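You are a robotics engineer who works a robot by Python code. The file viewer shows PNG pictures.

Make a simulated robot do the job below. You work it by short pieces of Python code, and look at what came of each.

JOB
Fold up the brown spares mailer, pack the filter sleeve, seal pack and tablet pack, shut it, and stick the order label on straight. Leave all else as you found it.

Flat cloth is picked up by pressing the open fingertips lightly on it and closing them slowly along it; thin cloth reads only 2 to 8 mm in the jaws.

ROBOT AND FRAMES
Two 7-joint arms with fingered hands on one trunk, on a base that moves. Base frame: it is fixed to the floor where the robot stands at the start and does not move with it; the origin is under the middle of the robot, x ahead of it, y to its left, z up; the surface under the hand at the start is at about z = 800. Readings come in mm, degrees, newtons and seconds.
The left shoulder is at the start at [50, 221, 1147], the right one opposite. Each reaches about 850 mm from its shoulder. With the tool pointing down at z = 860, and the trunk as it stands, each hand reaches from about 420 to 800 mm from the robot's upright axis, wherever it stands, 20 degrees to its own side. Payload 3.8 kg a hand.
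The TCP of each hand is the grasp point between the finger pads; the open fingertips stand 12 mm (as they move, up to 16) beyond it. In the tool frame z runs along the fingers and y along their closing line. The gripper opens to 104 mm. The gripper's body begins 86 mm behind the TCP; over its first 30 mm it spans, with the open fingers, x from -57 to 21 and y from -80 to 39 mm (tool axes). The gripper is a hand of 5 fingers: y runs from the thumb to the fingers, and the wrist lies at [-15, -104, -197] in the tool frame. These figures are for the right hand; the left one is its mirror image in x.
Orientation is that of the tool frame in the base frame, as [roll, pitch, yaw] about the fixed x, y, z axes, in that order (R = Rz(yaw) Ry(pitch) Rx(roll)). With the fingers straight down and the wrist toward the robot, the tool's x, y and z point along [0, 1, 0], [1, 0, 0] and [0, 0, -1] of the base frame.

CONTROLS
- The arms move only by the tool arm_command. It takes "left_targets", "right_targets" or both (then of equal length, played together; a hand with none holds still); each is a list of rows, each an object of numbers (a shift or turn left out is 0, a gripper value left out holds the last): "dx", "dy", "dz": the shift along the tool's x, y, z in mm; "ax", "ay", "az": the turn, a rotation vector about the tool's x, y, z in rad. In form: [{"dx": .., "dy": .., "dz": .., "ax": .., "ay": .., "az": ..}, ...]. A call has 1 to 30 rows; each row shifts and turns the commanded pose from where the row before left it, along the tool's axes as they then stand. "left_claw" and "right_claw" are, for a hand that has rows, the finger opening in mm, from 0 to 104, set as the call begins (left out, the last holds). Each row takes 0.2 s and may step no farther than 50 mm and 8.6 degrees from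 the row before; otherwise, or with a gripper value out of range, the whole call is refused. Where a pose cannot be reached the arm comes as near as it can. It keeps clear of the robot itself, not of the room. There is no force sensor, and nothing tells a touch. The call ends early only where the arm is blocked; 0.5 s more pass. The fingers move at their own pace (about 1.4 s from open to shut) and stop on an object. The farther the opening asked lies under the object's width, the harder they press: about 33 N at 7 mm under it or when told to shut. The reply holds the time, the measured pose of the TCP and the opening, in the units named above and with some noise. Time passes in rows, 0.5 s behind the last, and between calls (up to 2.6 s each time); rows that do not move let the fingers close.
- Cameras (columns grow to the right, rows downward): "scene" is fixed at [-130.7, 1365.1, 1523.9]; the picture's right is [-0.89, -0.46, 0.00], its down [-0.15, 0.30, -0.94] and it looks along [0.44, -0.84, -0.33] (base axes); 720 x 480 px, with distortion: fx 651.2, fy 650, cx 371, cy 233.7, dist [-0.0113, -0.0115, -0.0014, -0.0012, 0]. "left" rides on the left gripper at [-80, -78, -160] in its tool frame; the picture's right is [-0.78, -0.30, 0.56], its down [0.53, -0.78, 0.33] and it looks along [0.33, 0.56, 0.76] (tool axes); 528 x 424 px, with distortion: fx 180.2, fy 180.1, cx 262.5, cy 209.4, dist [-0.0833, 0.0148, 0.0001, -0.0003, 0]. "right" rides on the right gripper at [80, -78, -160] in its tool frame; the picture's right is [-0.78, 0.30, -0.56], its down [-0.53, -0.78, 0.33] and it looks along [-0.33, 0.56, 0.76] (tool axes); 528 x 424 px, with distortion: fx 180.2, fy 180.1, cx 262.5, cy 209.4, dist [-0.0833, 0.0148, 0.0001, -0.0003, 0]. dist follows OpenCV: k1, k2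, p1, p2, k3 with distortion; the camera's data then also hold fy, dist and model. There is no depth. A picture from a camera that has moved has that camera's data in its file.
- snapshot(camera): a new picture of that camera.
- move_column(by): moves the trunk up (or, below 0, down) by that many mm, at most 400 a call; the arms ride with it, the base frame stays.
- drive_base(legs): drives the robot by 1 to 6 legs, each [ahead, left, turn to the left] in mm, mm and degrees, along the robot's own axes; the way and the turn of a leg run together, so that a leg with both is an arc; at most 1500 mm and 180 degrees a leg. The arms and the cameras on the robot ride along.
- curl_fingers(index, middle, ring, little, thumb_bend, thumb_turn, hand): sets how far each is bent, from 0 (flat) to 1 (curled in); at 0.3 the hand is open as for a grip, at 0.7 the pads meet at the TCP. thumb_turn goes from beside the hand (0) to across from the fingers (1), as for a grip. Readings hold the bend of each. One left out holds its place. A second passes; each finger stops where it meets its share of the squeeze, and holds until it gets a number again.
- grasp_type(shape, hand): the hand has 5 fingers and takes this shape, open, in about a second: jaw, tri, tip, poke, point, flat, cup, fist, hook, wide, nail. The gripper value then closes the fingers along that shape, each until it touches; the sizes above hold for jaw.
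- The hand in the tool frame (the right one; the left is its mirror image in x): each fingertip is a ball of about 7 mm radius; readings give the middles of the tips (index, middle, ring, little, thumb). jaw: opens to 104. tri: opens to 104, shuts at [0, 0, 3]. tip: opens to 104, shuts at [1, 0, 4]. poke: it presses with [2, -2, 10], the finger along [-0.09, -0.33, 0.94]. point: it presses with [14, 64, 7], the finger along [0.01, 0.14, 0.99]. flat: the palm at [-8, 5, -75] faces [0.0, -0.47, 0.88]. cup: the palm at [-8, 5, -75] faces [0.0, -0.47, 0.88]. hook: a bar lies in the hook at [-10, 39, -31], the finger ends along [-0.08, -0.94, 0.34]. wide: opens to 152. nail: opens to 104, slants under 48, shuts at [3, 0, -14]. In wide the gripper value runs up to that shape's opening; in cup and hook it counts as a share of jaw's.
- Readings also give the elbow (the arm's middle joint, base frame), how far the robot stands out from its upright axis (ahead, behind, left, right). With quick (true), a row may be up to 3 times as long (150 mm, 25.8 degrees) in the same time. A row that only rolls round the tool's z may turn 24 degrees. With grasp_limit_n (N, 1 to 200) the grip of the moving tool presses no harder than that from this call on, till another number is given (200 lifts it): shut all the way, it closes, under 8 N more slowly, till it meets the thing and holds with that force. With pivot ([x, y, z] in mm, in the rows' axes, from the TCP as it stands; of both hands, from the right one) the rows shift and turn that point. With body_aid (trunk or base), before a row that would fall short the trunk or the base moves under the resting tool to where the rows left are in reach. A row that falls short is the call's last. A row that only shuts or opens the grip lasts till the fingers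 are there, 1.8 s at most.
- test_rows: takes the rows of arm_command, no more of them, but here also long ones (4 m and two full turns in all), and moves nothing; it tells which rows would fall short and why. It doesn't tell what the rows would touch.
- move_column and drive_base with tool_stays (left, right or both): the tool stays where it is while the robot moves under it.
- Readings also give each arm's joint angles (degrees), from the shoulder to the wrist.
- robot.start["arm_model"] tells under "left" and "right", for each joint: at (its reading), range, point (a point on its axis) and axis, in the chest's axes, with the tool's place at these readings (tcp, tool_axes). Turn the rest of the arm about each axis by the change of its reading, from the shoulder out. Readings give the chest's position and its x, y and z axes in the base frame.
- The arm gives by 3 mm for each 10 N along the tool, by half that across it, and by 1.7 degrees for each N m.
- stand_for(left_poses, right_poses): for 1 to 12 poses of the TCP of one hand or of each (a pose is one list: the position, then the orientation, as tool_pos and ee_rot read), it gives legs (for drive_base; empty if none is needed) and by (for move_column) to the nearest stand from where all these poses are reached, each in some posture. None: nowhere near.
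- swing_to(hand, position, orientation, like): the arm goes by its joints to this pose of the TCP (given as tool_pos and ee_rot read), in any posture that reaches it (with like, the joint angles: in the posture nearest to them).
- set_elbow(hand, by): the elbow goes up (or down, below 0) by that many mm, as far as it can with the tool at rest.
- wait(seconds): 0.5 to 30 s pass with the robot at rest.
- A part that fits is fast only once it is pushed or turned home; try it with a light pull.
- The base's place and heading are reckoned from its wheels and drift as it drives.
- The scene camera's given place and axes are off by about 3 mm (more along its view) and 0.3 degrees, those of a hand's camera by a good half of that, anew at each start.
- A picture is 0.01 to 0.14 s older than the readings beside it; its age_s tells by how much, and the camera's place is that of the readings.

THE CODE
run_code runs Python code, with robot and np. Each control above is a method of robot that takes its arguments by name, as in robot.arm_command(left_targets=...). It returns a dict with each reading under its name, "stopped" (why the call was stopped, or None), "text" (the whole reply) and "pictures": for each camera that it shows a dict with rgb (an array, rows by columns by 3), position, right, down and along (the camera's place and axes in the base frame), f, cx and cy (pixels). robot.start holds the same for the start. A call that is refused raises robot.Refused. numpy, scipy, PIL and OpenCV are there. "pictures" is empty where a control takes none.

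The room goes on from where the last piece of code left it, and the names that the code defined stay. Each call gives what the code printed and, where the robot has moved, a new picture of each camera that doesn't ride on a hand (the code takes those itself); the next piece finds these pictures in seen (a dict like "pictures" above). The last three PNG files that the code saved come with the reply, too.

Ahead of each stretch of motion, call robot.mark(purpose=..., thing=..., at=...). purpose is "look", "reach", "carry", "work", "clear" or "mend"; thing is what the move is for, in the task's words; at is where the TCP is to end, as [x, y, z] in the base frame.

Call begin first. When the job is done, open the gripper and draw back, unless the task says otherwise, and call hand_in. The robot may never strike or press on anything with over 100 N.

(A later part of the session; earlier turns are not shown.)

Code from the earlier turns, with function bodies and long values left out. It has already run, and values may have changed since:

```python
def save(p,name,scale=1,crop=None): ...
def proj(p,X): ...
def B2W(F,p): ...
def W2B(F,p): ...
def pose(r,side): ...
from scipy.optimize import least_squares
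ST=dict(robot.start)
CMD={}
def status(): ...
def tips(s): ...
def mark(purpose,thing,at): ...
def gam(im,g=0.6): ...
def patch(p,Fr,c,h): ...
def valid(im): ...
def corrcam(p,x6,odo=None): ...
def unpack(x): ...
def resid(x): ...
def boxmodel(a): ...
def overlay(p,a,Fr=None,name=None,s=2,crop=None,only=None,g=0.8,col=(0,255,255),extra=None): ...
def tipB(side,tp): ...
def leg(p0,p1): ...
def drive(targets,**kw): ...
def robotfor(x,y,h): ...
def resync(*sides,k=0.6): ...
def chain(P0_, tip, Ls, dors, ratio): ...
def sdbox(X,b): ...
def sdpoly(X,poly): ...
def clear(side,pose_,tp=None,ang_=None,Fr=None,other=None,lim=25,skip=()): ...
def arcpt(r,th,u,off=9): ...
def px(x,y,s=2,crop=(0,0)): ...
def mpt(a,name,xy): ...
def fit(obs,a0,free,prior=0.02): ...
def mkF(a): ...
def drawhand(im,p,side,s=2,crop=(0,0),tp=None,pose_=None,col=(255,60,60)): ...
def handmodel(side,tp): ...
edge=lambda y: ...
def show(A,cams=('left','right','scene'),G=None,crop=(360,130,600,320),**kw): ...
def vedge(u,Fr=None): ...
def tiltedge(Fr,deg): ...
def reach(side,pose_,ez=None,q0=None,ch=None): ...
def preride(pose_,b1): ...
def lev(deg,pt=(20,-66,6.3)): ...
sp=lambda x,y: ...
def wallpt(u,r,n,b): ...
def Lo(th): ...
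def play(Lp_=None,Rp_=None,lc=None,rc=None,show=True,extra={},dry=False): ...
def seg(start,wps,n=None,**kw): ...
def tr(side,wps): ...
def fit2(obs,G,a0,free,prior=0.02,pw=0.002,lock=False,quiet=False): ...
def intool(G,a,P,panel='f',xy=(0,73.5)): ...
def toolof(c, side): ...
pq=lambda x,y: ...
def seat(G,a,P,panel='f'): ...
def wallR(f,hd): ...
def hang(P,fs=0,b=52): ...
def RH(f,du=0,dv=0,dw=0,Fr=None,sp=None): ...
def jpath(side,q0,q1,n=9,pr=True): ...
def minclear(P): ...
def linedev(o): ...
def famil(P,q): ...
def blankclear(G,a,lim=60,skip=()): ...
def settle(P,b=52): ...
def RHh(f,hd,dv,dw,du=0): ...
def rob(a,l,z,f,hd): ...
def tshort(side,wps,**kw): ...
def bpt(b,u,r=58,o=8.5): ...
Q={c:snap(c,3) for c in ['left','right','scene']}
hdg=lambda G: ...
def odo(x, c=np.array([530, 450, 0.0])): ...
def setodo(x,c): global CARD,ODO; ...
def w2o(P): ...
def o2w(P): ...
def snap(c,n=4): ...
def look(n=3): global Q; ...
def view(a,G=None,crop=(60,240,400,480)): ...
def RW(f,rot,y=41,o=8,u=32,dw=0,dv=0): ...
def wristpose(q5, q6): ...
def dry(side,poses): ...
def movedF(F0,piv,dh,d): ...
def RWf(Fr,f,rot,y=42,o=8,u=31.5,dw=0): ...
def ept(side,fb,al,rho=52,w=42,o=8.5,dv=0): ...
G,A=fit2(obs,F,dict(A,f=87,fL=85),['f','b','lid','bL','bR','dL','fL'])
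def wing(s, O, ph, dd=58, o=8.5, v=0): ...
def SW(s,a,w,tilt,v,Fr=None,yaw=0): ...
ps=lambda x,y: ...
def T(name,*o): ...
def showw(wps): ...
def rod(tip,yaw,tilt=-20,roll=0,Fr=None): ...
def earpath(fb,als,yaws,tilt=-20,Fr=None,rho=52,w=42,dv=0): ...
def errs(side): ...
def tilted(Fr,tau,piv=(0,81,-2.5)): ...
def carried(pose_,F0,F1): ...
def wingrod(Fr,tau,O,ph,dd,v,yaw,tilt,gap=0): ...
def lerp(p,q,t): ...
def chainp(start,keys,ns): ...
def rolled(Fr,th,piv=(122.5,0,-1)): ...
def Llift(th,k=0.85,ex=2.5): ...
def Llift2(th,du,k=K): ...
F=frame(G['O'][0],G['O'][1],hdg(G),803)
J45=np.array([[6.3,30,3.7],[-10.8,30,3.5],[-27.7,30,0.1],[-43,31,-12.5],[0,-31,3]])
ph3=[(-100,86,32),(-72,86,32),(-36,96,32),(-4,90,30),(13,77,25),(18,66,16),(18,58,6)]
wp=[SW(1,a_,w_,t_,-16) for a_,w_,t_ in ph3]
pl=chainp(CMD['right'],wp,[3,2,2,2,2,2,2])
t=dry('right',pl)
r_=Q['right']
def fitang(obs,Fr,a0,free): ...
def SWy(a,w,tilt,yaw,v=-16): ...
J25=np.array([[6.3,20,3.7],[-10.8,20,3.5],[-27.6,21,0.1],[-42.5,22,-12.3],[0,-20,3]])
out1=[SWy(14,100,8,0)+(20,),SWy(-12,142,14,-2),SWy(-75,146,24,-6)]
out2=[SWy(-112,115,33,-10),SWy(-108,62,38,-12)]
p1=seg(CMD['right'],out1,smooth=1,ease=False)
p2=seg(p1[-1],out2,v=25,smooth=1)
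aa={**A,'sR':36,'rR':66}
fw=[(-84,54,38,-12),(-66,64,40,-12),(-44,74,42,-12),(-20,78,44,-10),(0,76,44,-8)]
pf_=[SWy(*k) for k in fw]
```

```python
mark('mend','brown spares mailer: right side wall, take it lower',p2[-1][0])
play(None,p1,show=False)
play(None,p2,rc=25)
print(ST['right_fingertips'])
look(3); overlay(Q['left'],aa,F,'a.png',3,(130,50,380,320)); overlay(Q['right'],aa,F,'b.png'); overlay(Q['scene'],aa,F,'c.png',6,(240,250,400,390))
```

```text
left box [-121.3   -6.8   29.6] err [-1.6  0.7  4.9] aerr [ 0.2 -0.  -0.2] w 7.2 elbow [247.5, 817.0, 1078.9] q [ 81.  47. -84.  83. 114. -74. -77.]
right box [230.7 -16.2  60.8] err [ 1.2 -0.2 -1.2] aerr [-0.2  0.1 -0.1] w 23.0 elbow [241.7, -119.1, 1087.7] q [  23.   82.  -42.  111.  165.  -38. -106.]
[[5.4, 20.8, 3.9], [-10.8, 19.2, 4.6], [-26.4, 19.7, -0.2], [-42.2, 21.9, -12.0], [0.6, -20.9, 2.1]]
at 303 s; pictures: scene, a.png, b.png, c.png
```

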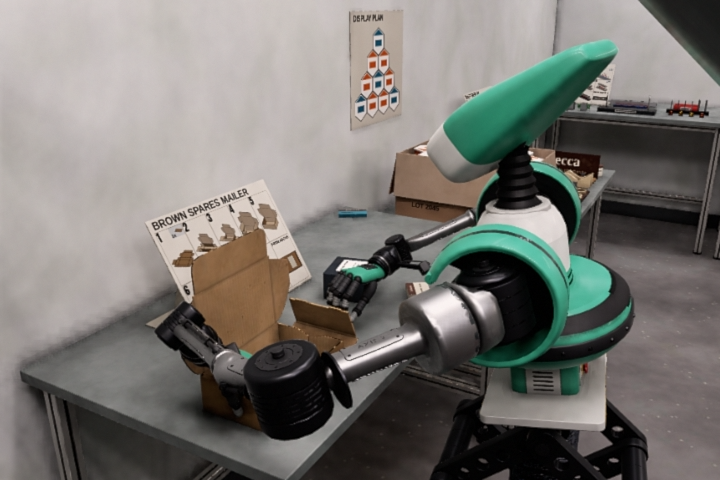

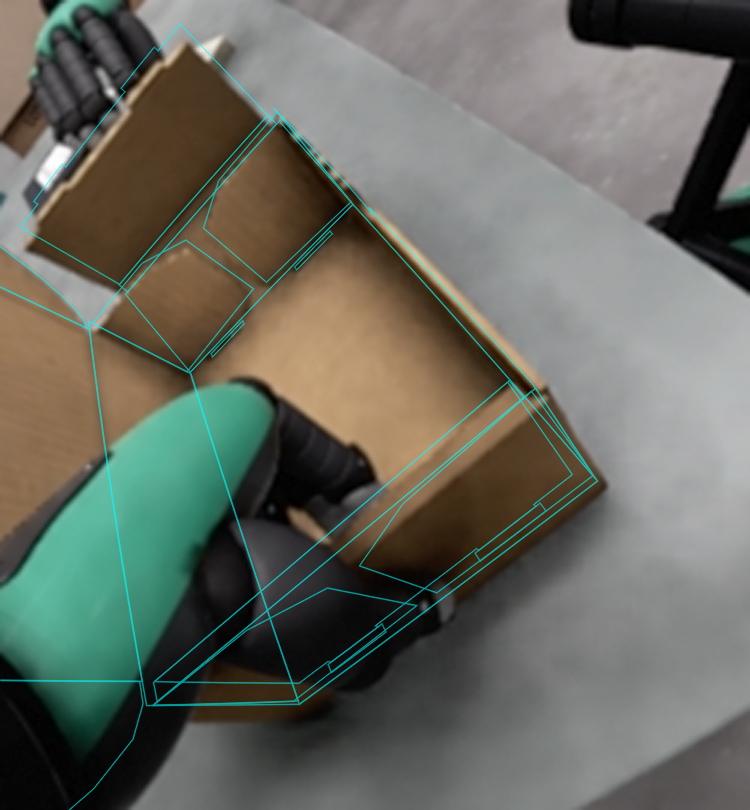

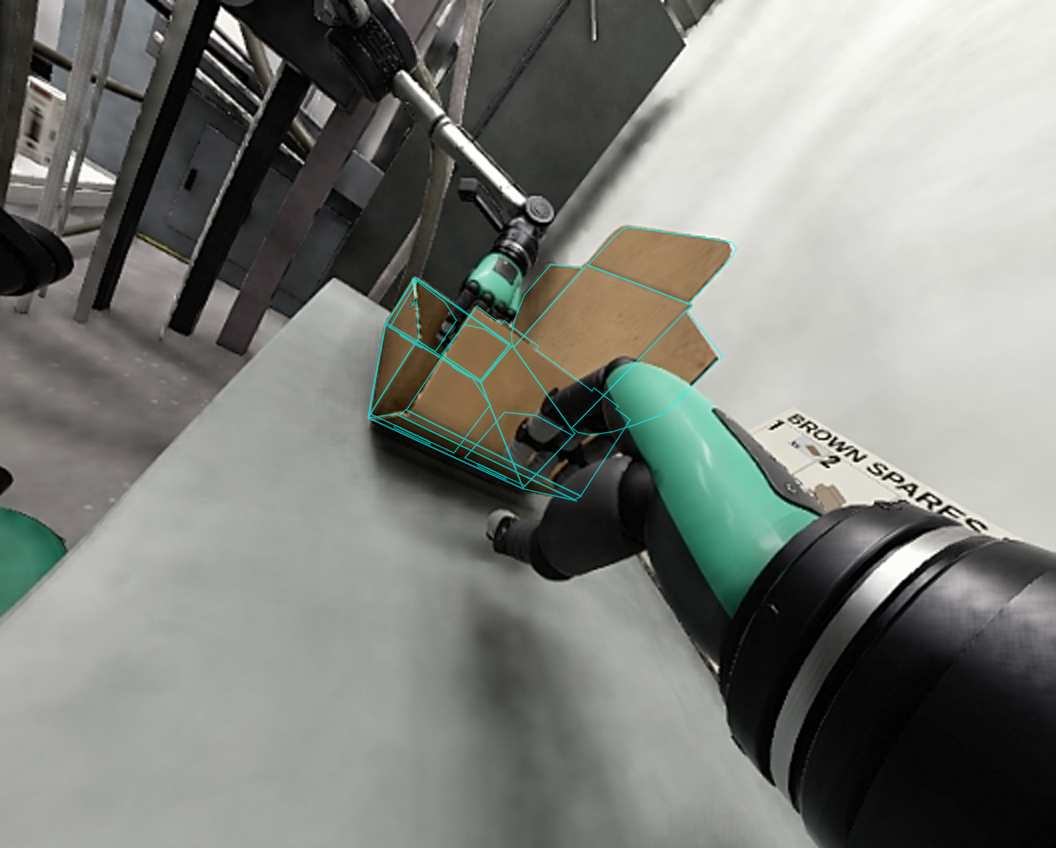

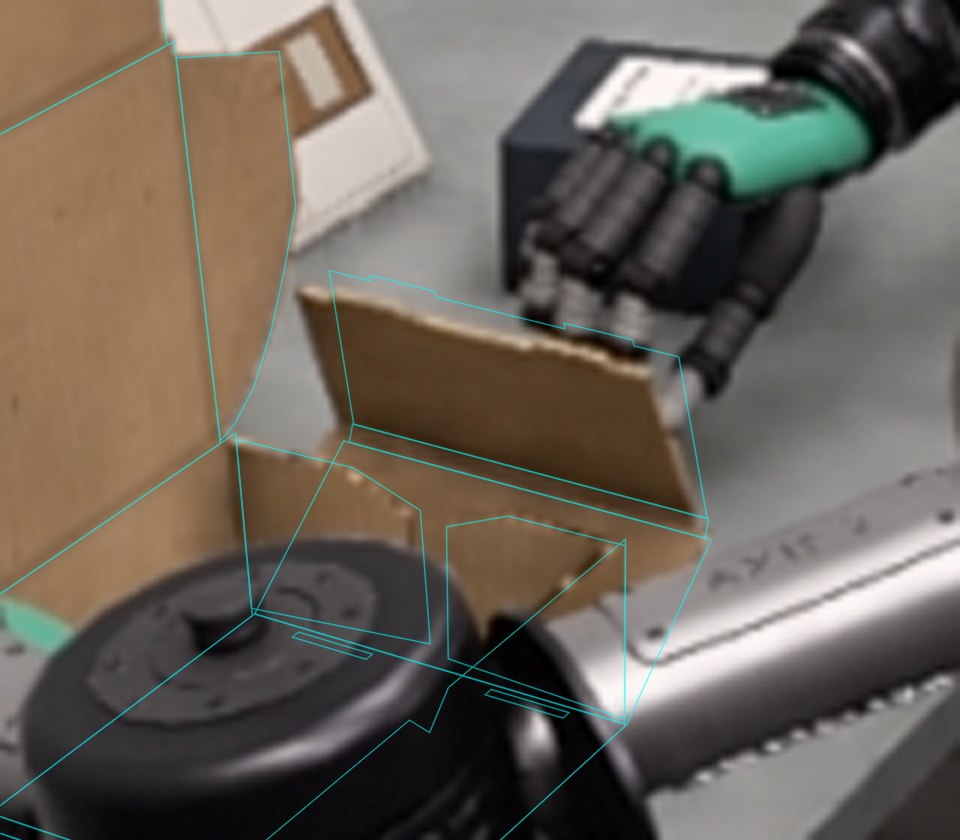

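```python
J12=np.array([[6.3,14,3.7],[-10.8,13.5,4],[-27,14,0],[-42,16,-12.3],[0,-14,2.5]])
fw=[(-94,38,36,-12),(-72,51,37,-12),(-54,63,38,-12),(-36,71,39,-11),(-20,75,40,-10),(-9,78,40,-9),(0,77,40,-8)]
pf_=[SWy(*k) for k in fw]
for k,p,(O,ph) in zip(fw,pf_,[(36,76),(49,76),(63,76),(77,76),(88,76),(86,76),(90,78)]): print(k,clear('right',p,J12,{**A,'sR':O,'rR':ph},F,lim=22,skip=('fR','bR')))
pl=chainp(CMD['right'],pf_,[3,2,1,1,1,1,2]); t=dry('right',pl); print(t)
```

```text
(-94, 38, 36, -12) sR:index 12,middle 14,ring 21 | rR:index 8,middle 11,ring 18 | iR:index 8,middle 11,ring 18
(-72, 51, 37, -12) sR:index 1,middle 5,ring 11 | rR:index -1,middle 2,ring 9 | iR:index -1,middle 2,ring 9
(-54, 63, 38, -12) sR:index -1,middle 2,ring 9 | rR:index -1,middle 2,ring 8 | iR:index -1,middle 2,ring 9
(-36, 71, 39, -11) sR:index -0,middle 2,ring 8 | rR:index -1,middle 2,ring 8 | iR:index 0,middle 4,ring 9
(-20, 75, 40, -10) sR:index 0,middle 2,ring 8 | rR:index -1,middle 2,ring 8 | iR:index -0,middle 3,ring 8
(-9, 78, 40, -9) sR:middle 5,thumb 5,ring 6 | rR:middle -2,index -0,ring 0 | iR:index -5,middle -5,ring -0
(0, 77, 40, -8) sR:thumb 1,ring 6,middle 7 | rR:ring -1,middle -0,index 2 | iR:middle -6,index -6,ring -2
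every row is in reach
at 303 s; pictures: scene
```

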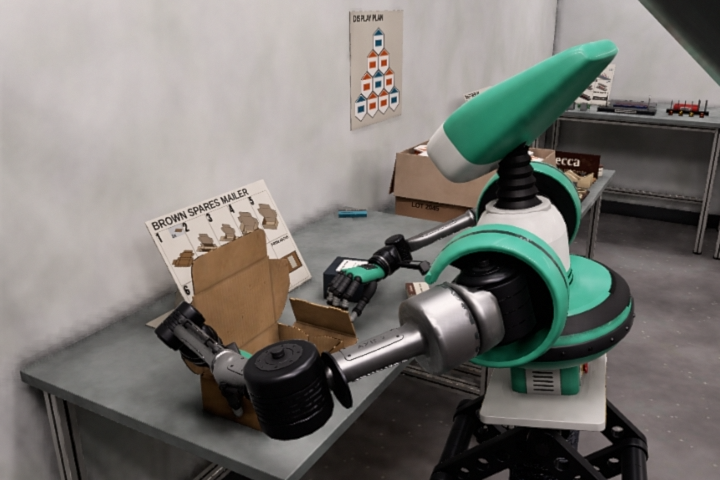

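```python
J23=np.array(ST['right_fingertips'])
fw=[(-98,37,37,-12),(-77,47,38,-12),(-60,59,38,-12),(-41,67,39,-11),(-26,72,40,-10),(-12,80,41,-9),(4,81,42,-8)]
pf_=[SWy(*k) for k in fw]
for k,p,(O,ph) in zip(fw,pf_,[(36,76),(49,76),(63,76),(77,76),(88,76),(86,78),(90,84)]): print(k,clear('right',p,J23,{**A,'sR':O,'rR':ph},F,lim=24,skip=('fR','bR')))
pl=chainp(CMD['right'],pf_,[2,2,1,1,1,2,2]); t=dry('right',pl); print(t)
```

```text
(-98, 37, 37, -12) table:thumb 18 | sR:index 11,middle 15,ring 21 | rR:index 8,middle 11,ring 18 | iR:index 8,middle 11,ring 18
(-77, 47, 38, -12) sR:index 1,middle 5,ring 12 | rR:index 0,middle 3,ring 10 | iR:index 0,middle 3,ring 10
(-60, 59, 38, -12) sR:index -0,middle 3,ring 10 | rR:index -0,middle 3,ring 10 | iR:index 1,middle 3,ring 10
(-41, 67, 39, -11) sR:index -1,middle 2,ring 9 | rR:index -1,middle 2,ring 9 | iR:index 0,middle 4,ring 10
(-26, 72, 40, -10) sR:index 2,middle 3,ring 9 | rR:index 1,middle 3,ring 9 | iR:index 1,middle 4,ring 10
(-12, 80, 41, -9) sR:middle 10,ring 12,thumb 13 | rR:middle 3,ring 6,index 6 | iR:middle 0,index 1,ring 6
(4, 81, 42, -8) sR:thumb 1,ring 17,middle 18 | rR:thumb 4,ring 11,middle 11 | iR:middle 2,index 3,ring 6
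every row is in reach
at 303 s; pictures: scene
```

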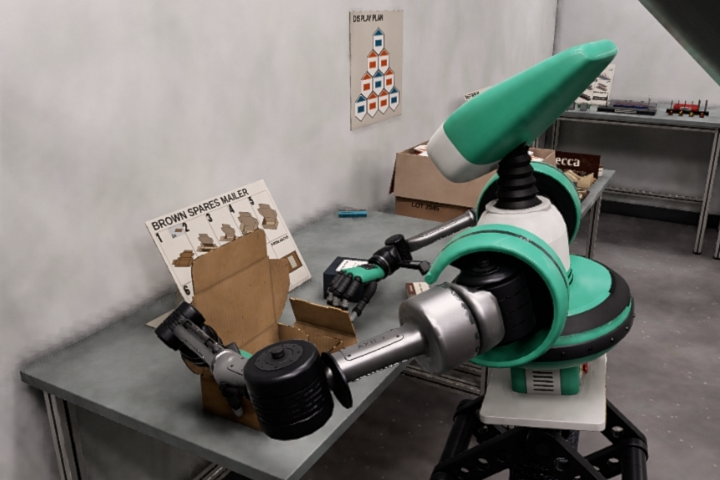

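```python
look(3); view(A); status(); print(A); print(F)
```

```text
left box [-121.3   -6.8   29.6] err [-1.6  0.7  4.9] aerr [ 0.2 -0.  -0.2] w 7.2 elbow [247.5, 817.0, 1078.9] q [ 81.  47. -84.  83. 114. -74. -77.]
right box [230.7 -16.2  60.8] err [ 1.2 -0.2 -1.2] aerr [-0.2  0.1 -0.1] w 23.0 elbow [241.7, -119.1, 1087.7] q [  23.   82.  -42.  111.  165.  -38. -106.]
{'x': 136.85146594849525, 'y': -566.3627991423374, 'h': -66.05608852541982, 'z': 85.82820257675101, 'px': -88.81970517517709, 'py': -28.583559070795317, 'b': 87.52638184783304, 'lid': -1.5, 'dL': 16, 'dR': -3.7853141154293457, 't': 5.5205442233961e-18, 'f': 88.88834662738533, 'fL': 90, 'sL': 90, 'sR': 22.247586077153432, 'bL': 90, 'bR': 85.67721169920004, 'rL': 180, 'fR': 88.02526160971719, 'rR': 1.8187146183228455}
{'O': array([525.4, 484.9, 803. ]), 'R': array([[ 0.,  1.,  0.],
       [-1.,  0.,  0.],
       [ 0.,  0.,  1.]])}
at 303 s; pictures: a.png, b.png, c.png
```

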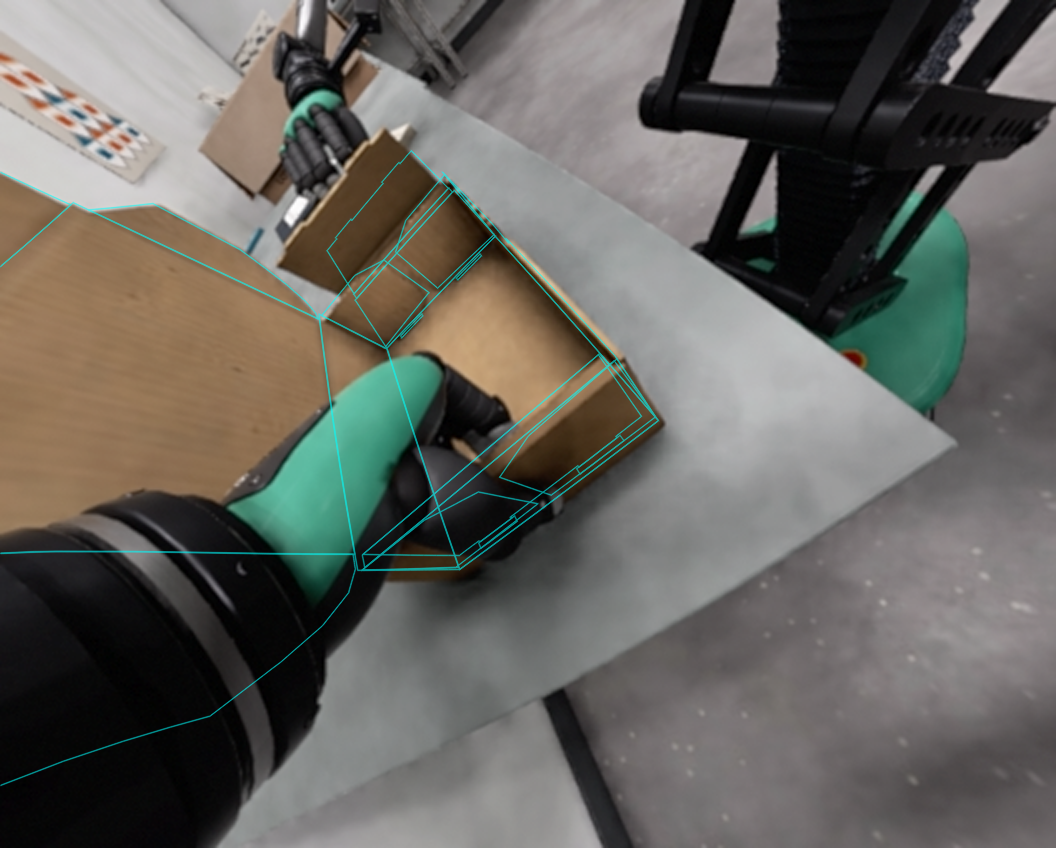

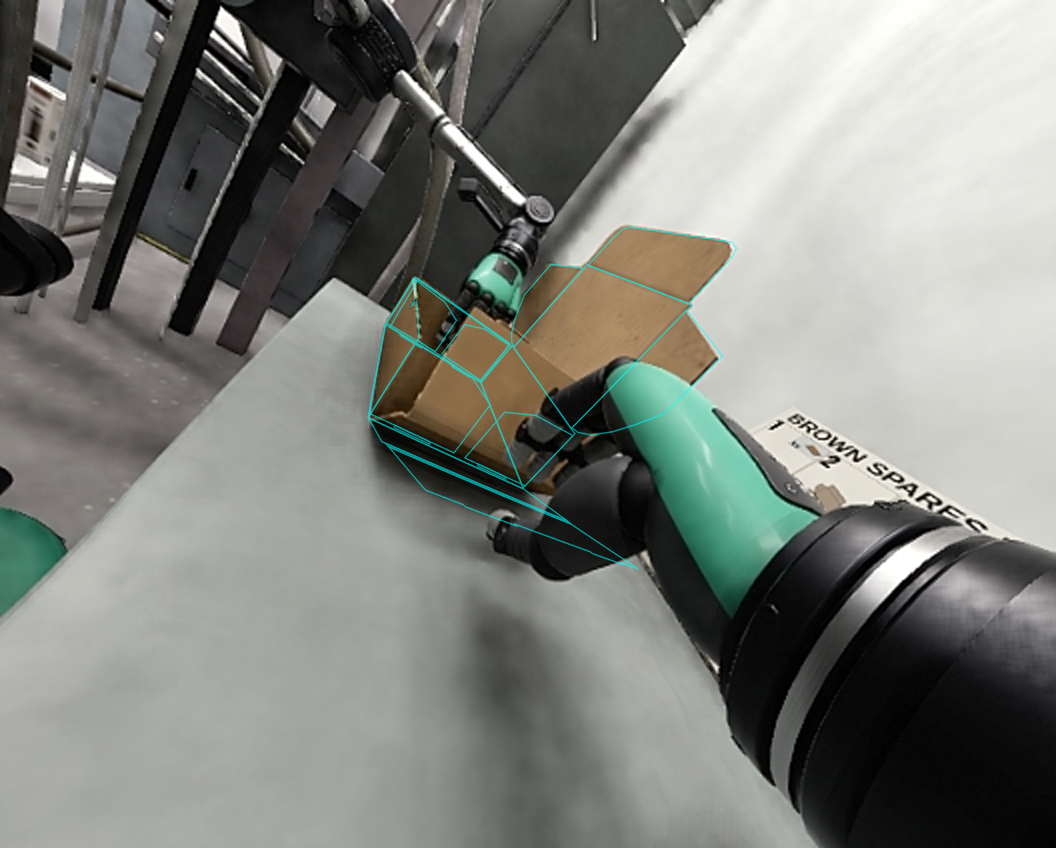

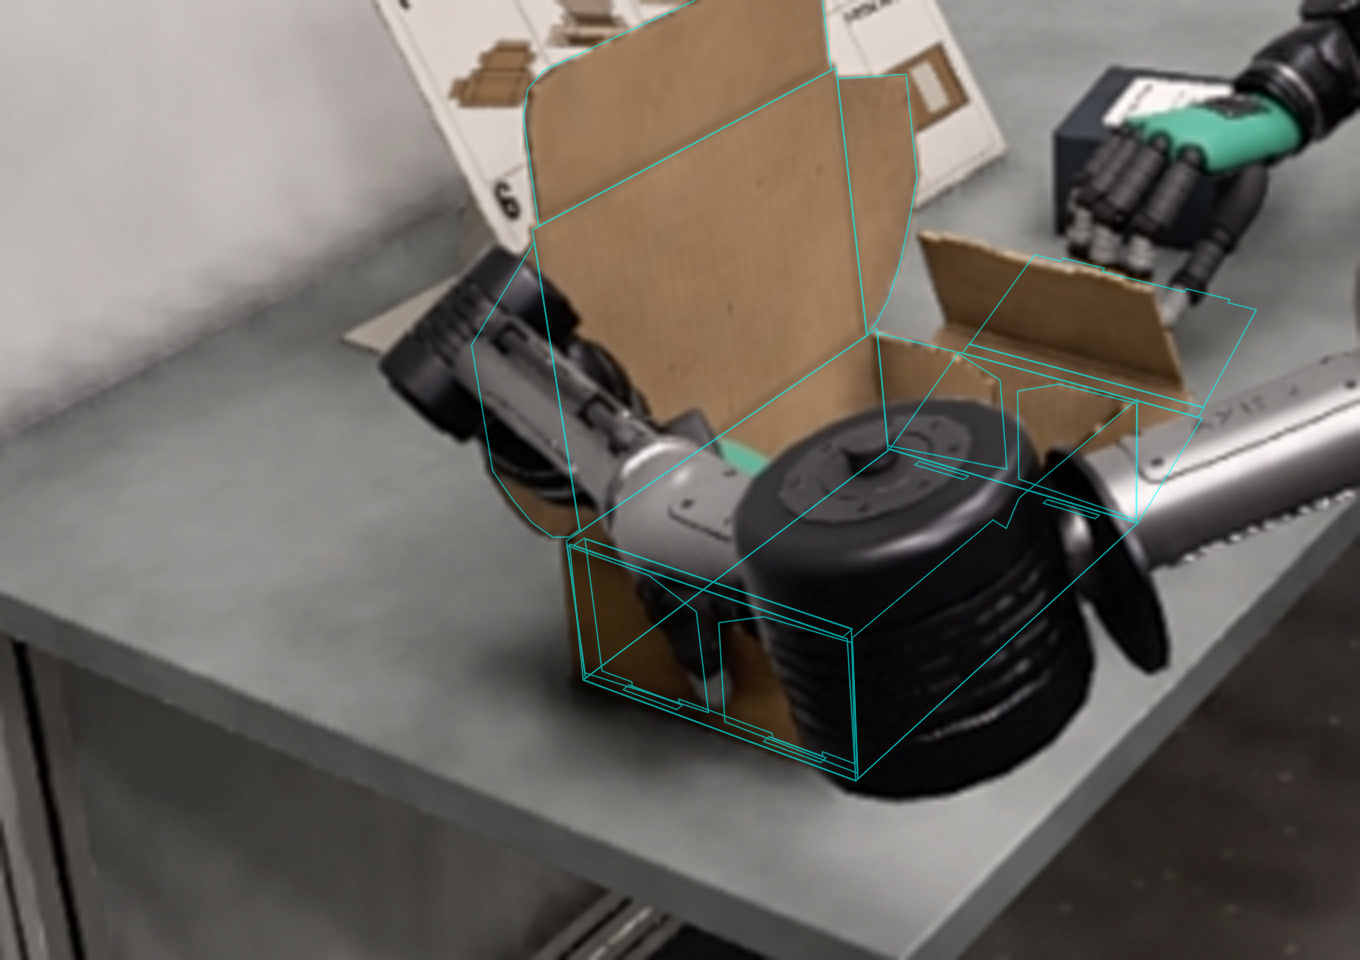

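```python
A['sR']=36;A['rR']=76
view(A)
fw=[(-98,37,37,-12),(-77,47,38,-12),(-60,59,38,-12),(-41,67,39,-11),(-26,72,40,-10),(-12,80,41,-9),(4,81,42,-8)]
pf_=[SWy(*x) for x in fw]
tp=np.array(ST['right_fingertips']); print(tp)
for x,p in zip(fw,pf_):
    X=W2B(F,p[0]+tp@p[1].T)
    print(x, 'tips a,w:',[(round(121.5-u),round(w)) for u,v,w in X], 'v',np.round(X[:,1]), clear('right',p,lim=20))
print(mpt(A,'iR',[0,0]) if False else '')
bm=boxmodel(A)[0]
for k in bm: 
    if k.endswith('R'): print(k,np.round(bm[k][:4]).tolist())
```

```text
[[  5.4  20.8   3.9]
 [-10.8  19.2   4.6]
 [-26.4  19.7  -0.2]
 [-42.2  21.9 -12. ]
 [  0.6 -20.9   2.1]]
(-98, 37, 37, -12) tips a,w: [(-78, 46), (-83, 45), (-88, 49), (-97, 60), (-113, 23)] v [-17.  -2.  13.  27. -20.] table:thumb 18
(-77, 47, 38, -12) tips a,w: [(-57, 57), (-62, 55), (-67, 59), (-76, 70), (-92, 32)] v [-17.  -2.  13.  27. -20.] 
(-60, 59, 38, -12) tips a,w: [(-40, 69), (-45, 67), (-50, 71), (-59, 82), (-75, 44)] v [-17.  -2.  13.  27. -20.] 
(-41, 67, 39, -11) tips a,w: [(-22, 77), (-26, 76), (-31, 80), (-40, 90), (-56, 52)] v [-18.  -2.  13.  27. -19.] 
(-26, 72, 40, -10) tips a,w: [(-7, 82), (-10, 81), (-16, 85), (-24, 95), (-40, 57)] v [-18.  -2.  13.  27. -19.] 
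(-12, 80, 41, -9) tips a,w: [(7, 91), (4, 89), (-2, 93), (-10, 103), (-26, 65)] v [-18.  -3.  12.  27. -19.] 
(4, 81, 42, -8) tips a,w: [(23, 92), (20, 90), (15, 94), (6, 105), (-10, 65)] v [-19.  -3.  12.  27. -19.] 

fR [[120.0, -79.0, 3.0], [123.0, -5.0, 4.0], [123.0, -6.0, 57.0], [122.0, -32.0, 69.0]]
bR [[120.0, 79.0, 3.0], [126.0, 5.0, 6.0], [126.0, 7.0, 59.0], [124.0, 34.0, 70.0]]
dR [[111.0, 82.0, 74.0], [121.0, 83.0, 76.0], [135.0, 84.0, 84.0], [150.0, 86.0, 100.0]]
sR [[122.0, -78.0, 0.0], [122.0, 78.0, 0.0], [181.0, 78.0, 43.0], [181.0, -78.0, 43.0]]
rR [[181.0, -76.0, 43.0], [181.0, 76.0, 43.0], [183.0, 76.0, 50.0], [183.0, -76.0, 50.0]]
iR [[183.0, -76.0, 50.0], [183.0, 76.0, 50.0], [156.0, 73.0, 116.0], [156.0, 55.0, 116.0]]
at 303 s; pictures: a.png, b.png, c.png
```

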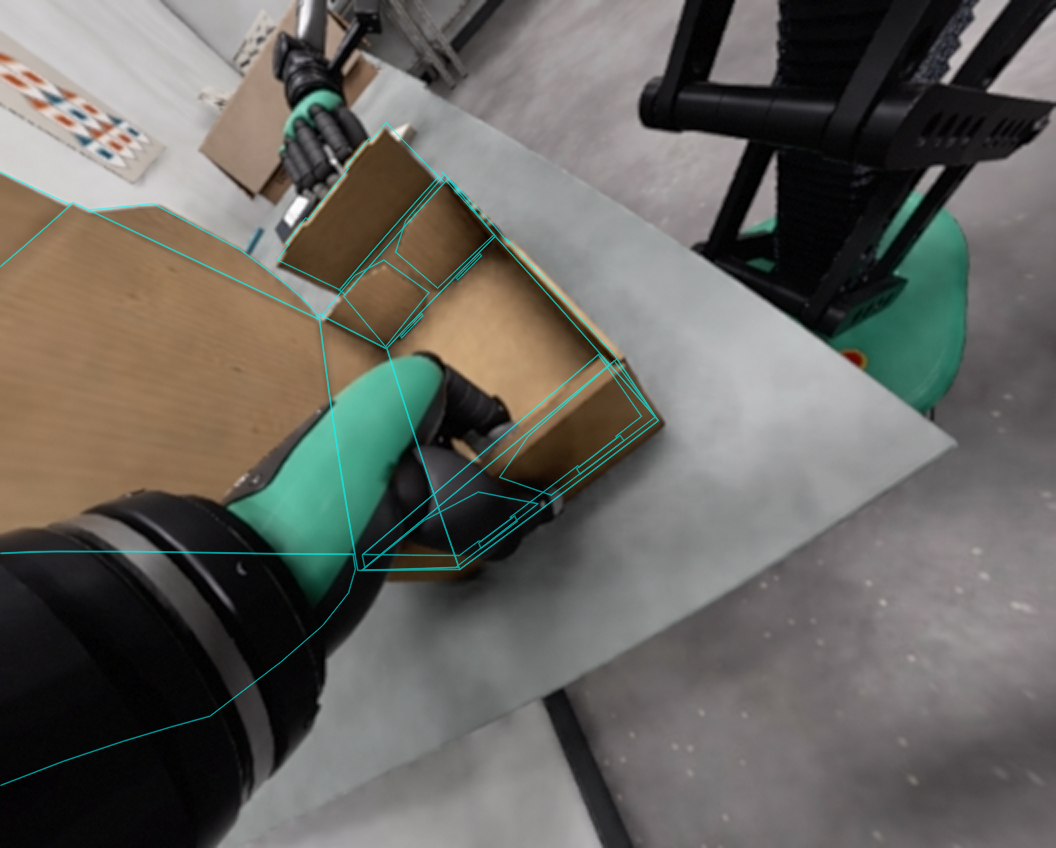

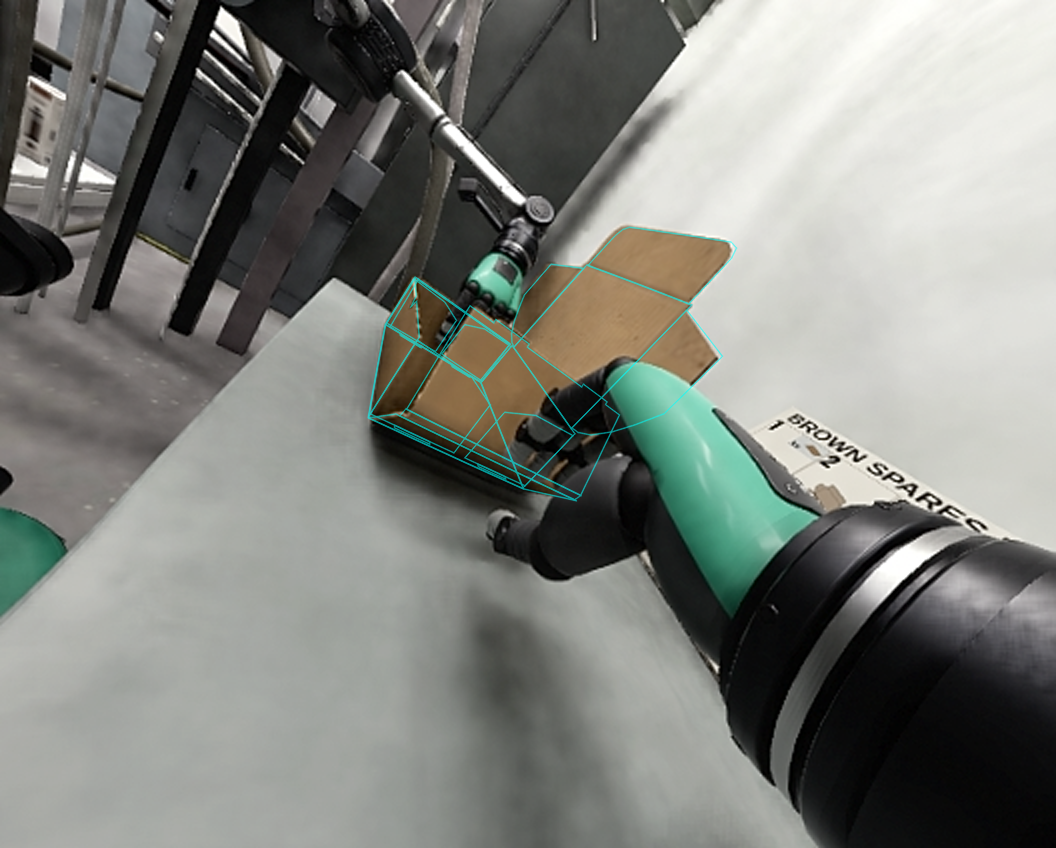

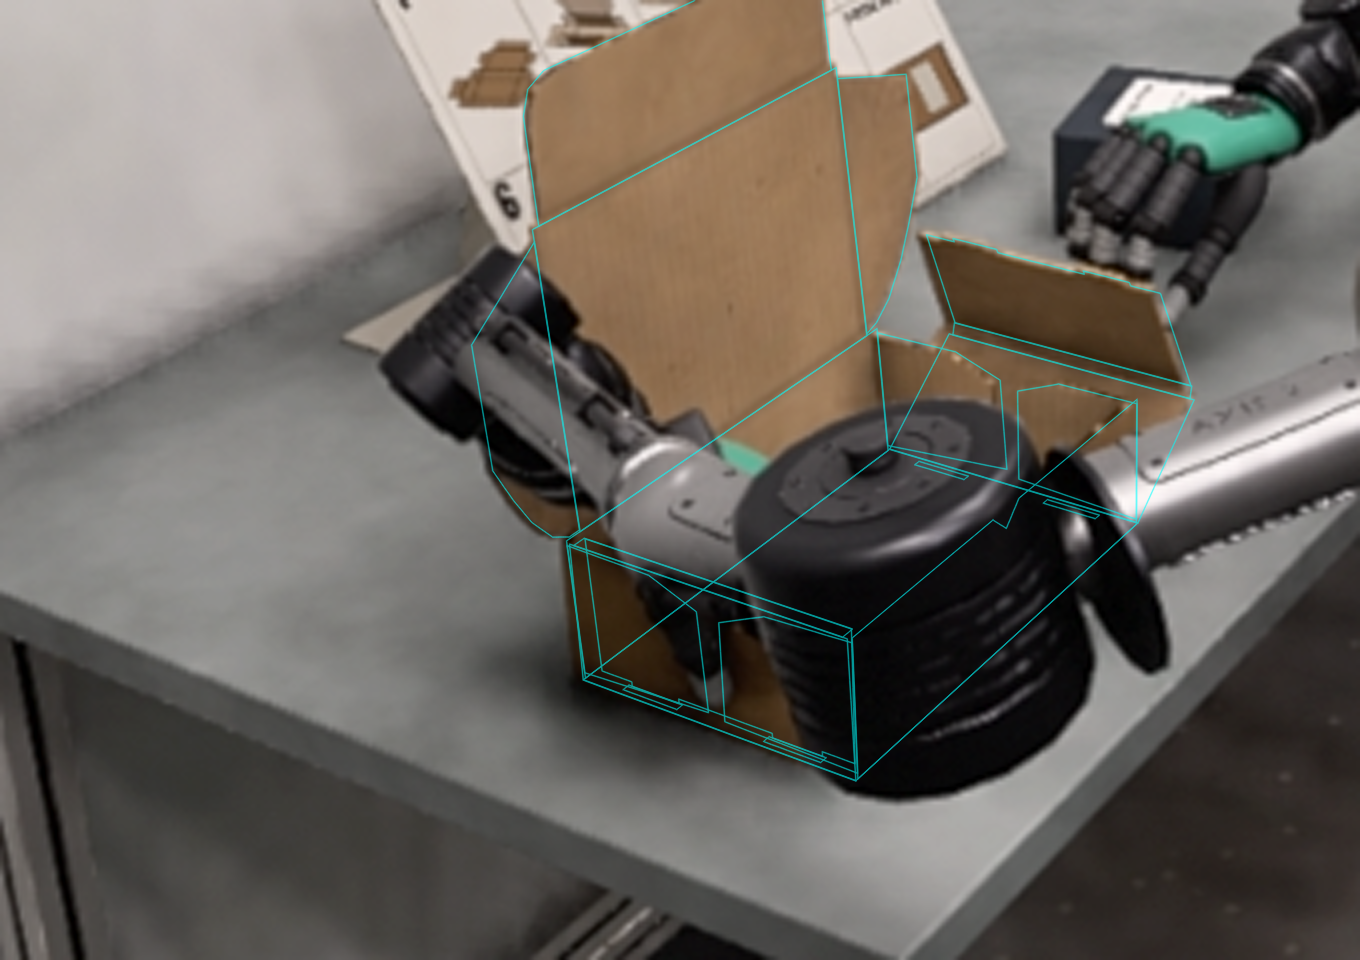

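```python
pl=chainp(CMD['right'],pf_,[2,2,1,1,1,2,2])
mark('work','right side wall of the mailer',pf_[-1][0])
play(None,pl)
look(3); A2=dict(A); A2.update(sR=90,rR=76); view(A2)
tp=np.array(ST['right_fingertips']); p=pose(ST,'right'); X=W2B(F,p[0]+tp@p[1].T); print([(round(121.5-u),round(w)) for u,v,w in X])
```

```text
left box [-121.3   -6.8   29.5] err [-1.6  0.7  4.8] aerr [ 0.2 -0.  -0.2] w 7.3 elbow [244.1, 812.3, 1082.9] q [ 81.  46. -84.  83. 114. -74. -78.]
right box [121.7 -17.4  80. ] err [ 4.2 -1.4 -1. ] aerr [-0.  -0.2 -0.2] w 24.7 elbow [267.2, -77.2, 1004.1] q [ 28.  61. -41. 113. 135. -34. -82.]
[(19, 91), (15, 91), (10, 93), (2, 104), (-14, 63)]
at 305 s; pictures: scene, a.png, b.png, c.png
```

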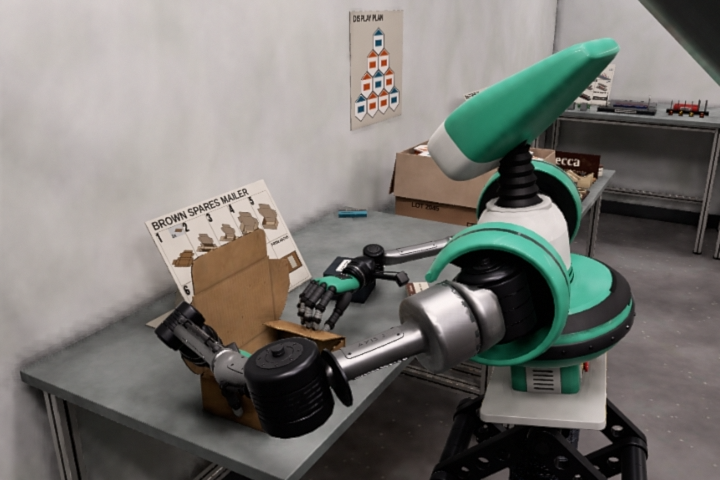

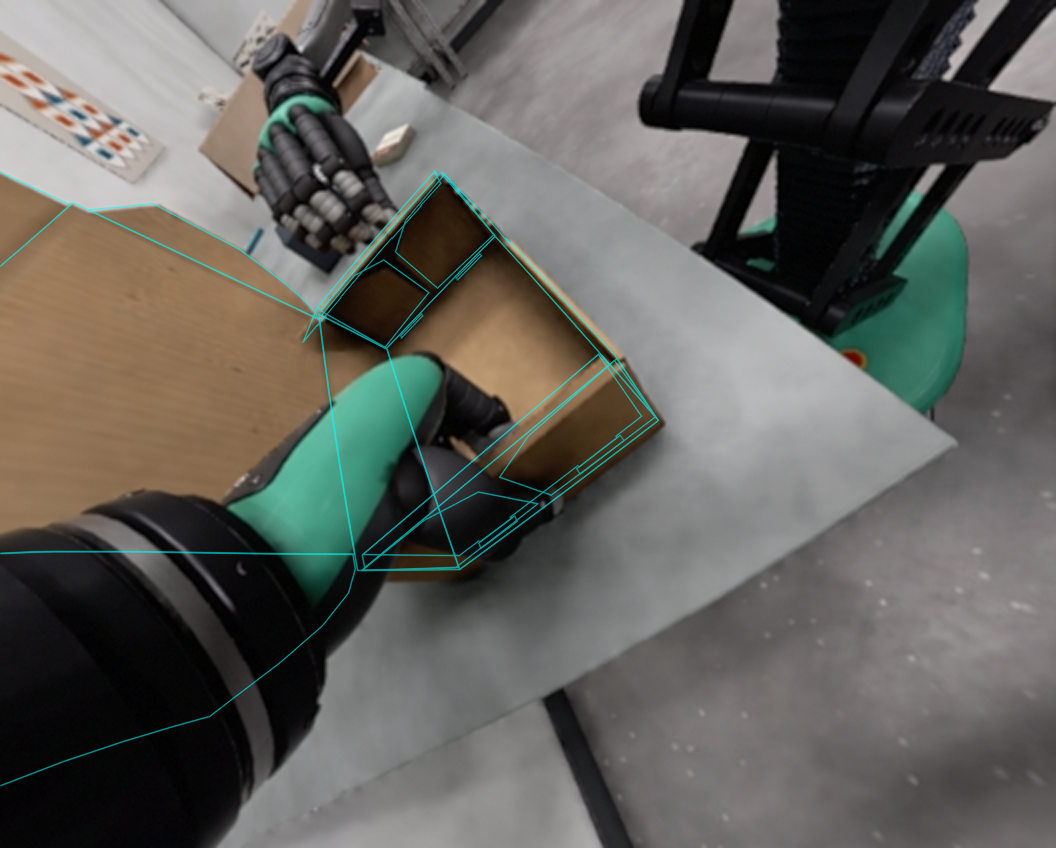

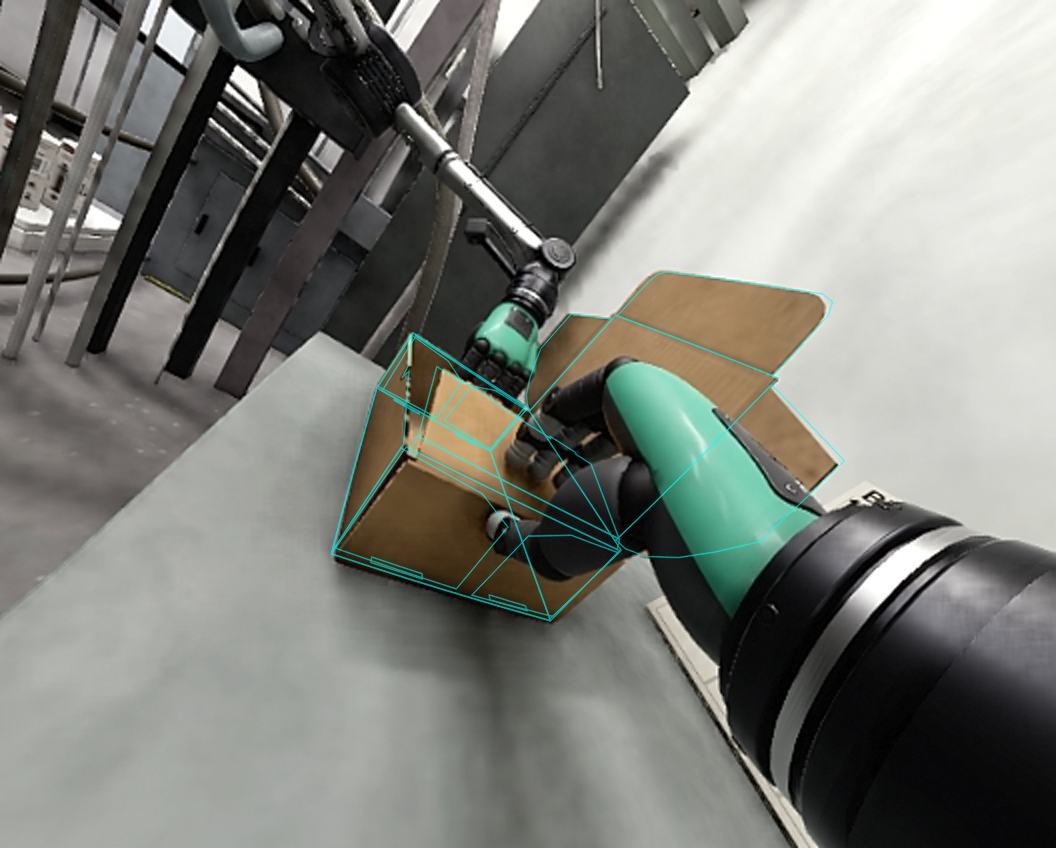

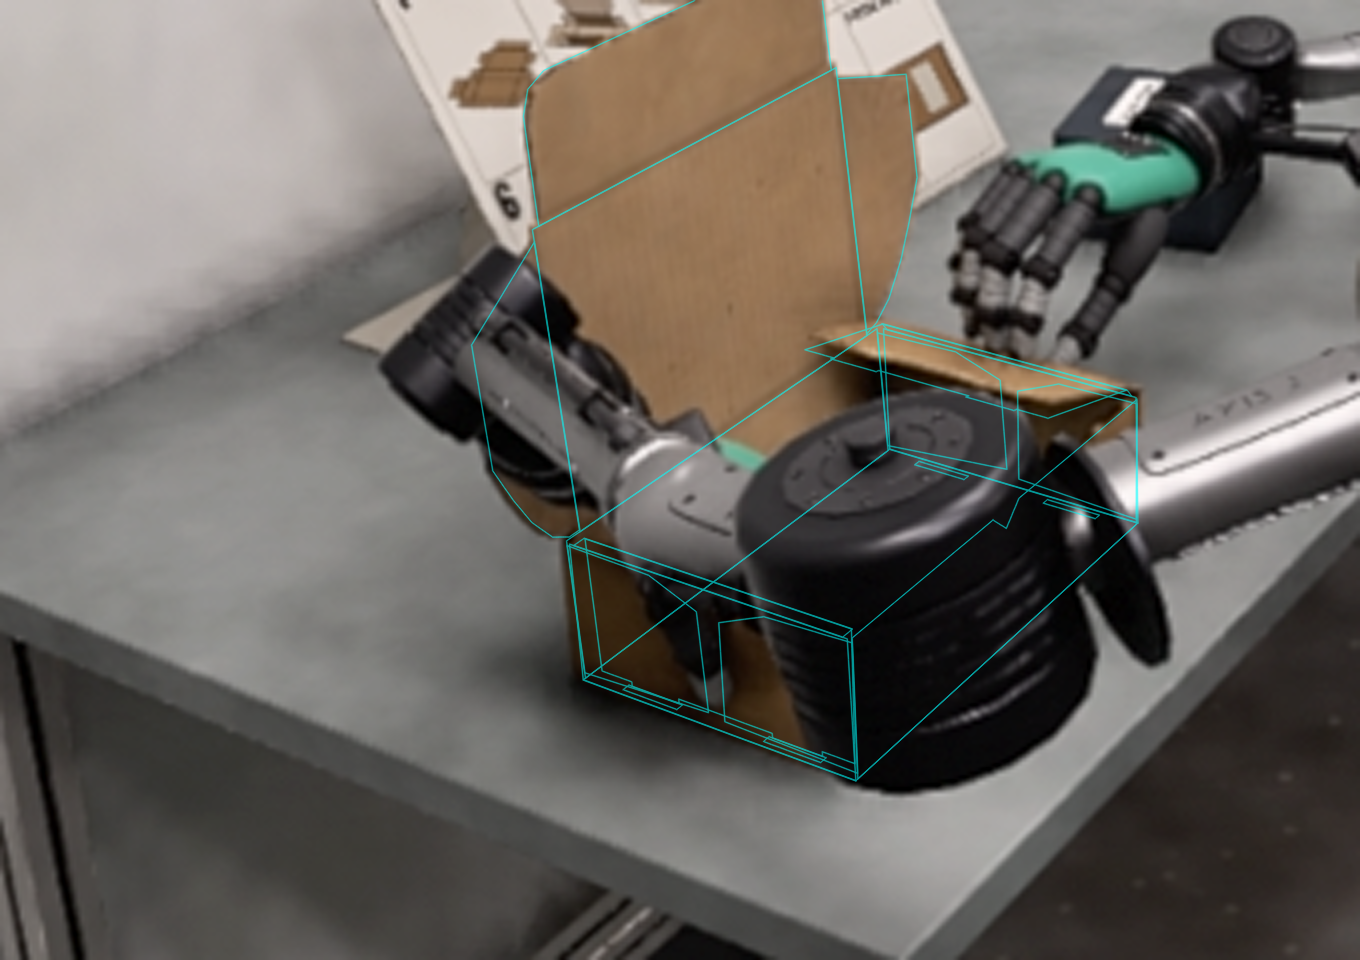

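```python
save(gam(Q['right'],0.7),'a.png',6,(150,160,330,320)); save(gam(Q['left'],0.6),'b.png',7,(130,70,270,190)); save(gam(Q['scene'],0.8),'c.png',10,(250,290,360,370))
```

```text
Traceback (most recent call last):
  File "code219", line 2, in <module>
    save(gam(Q['right'],0.7),'a.png',6,(150,160,330,320)); save(gam(Q['left'],0.6),'b.png',7,(130,70,270,190)); save(gam(Q['scene'],0.8),'c.png',10,(250,290,360,370))
         ~~~^^^^^^^^^^^^^^^^
  File "code27", line 2, in gam
    def gam(im,g=0.6): return np.clip(255*(im/255.)**g,0,255).astype(np.uint8)
                                           ~~^~~~~
TypeError: unsupported operand type(s) for /: 'dict' and 'float'
at 305 s; pictures: none, as the robot has not moved
```

```python
def zoom(c,name,s,crop,g=0.7): save(gam(Q[c]['rgb'],g),name,s,crop)
zoom('right','a.png',6,(150,160,330,320)); zoom('left','b.png',7,(130,70,270,190),0.55); zoom('scene','c.png',10,(250,290,360,370))
```

```text
at 305 s; pictures: a.png, b.png, c.png
```

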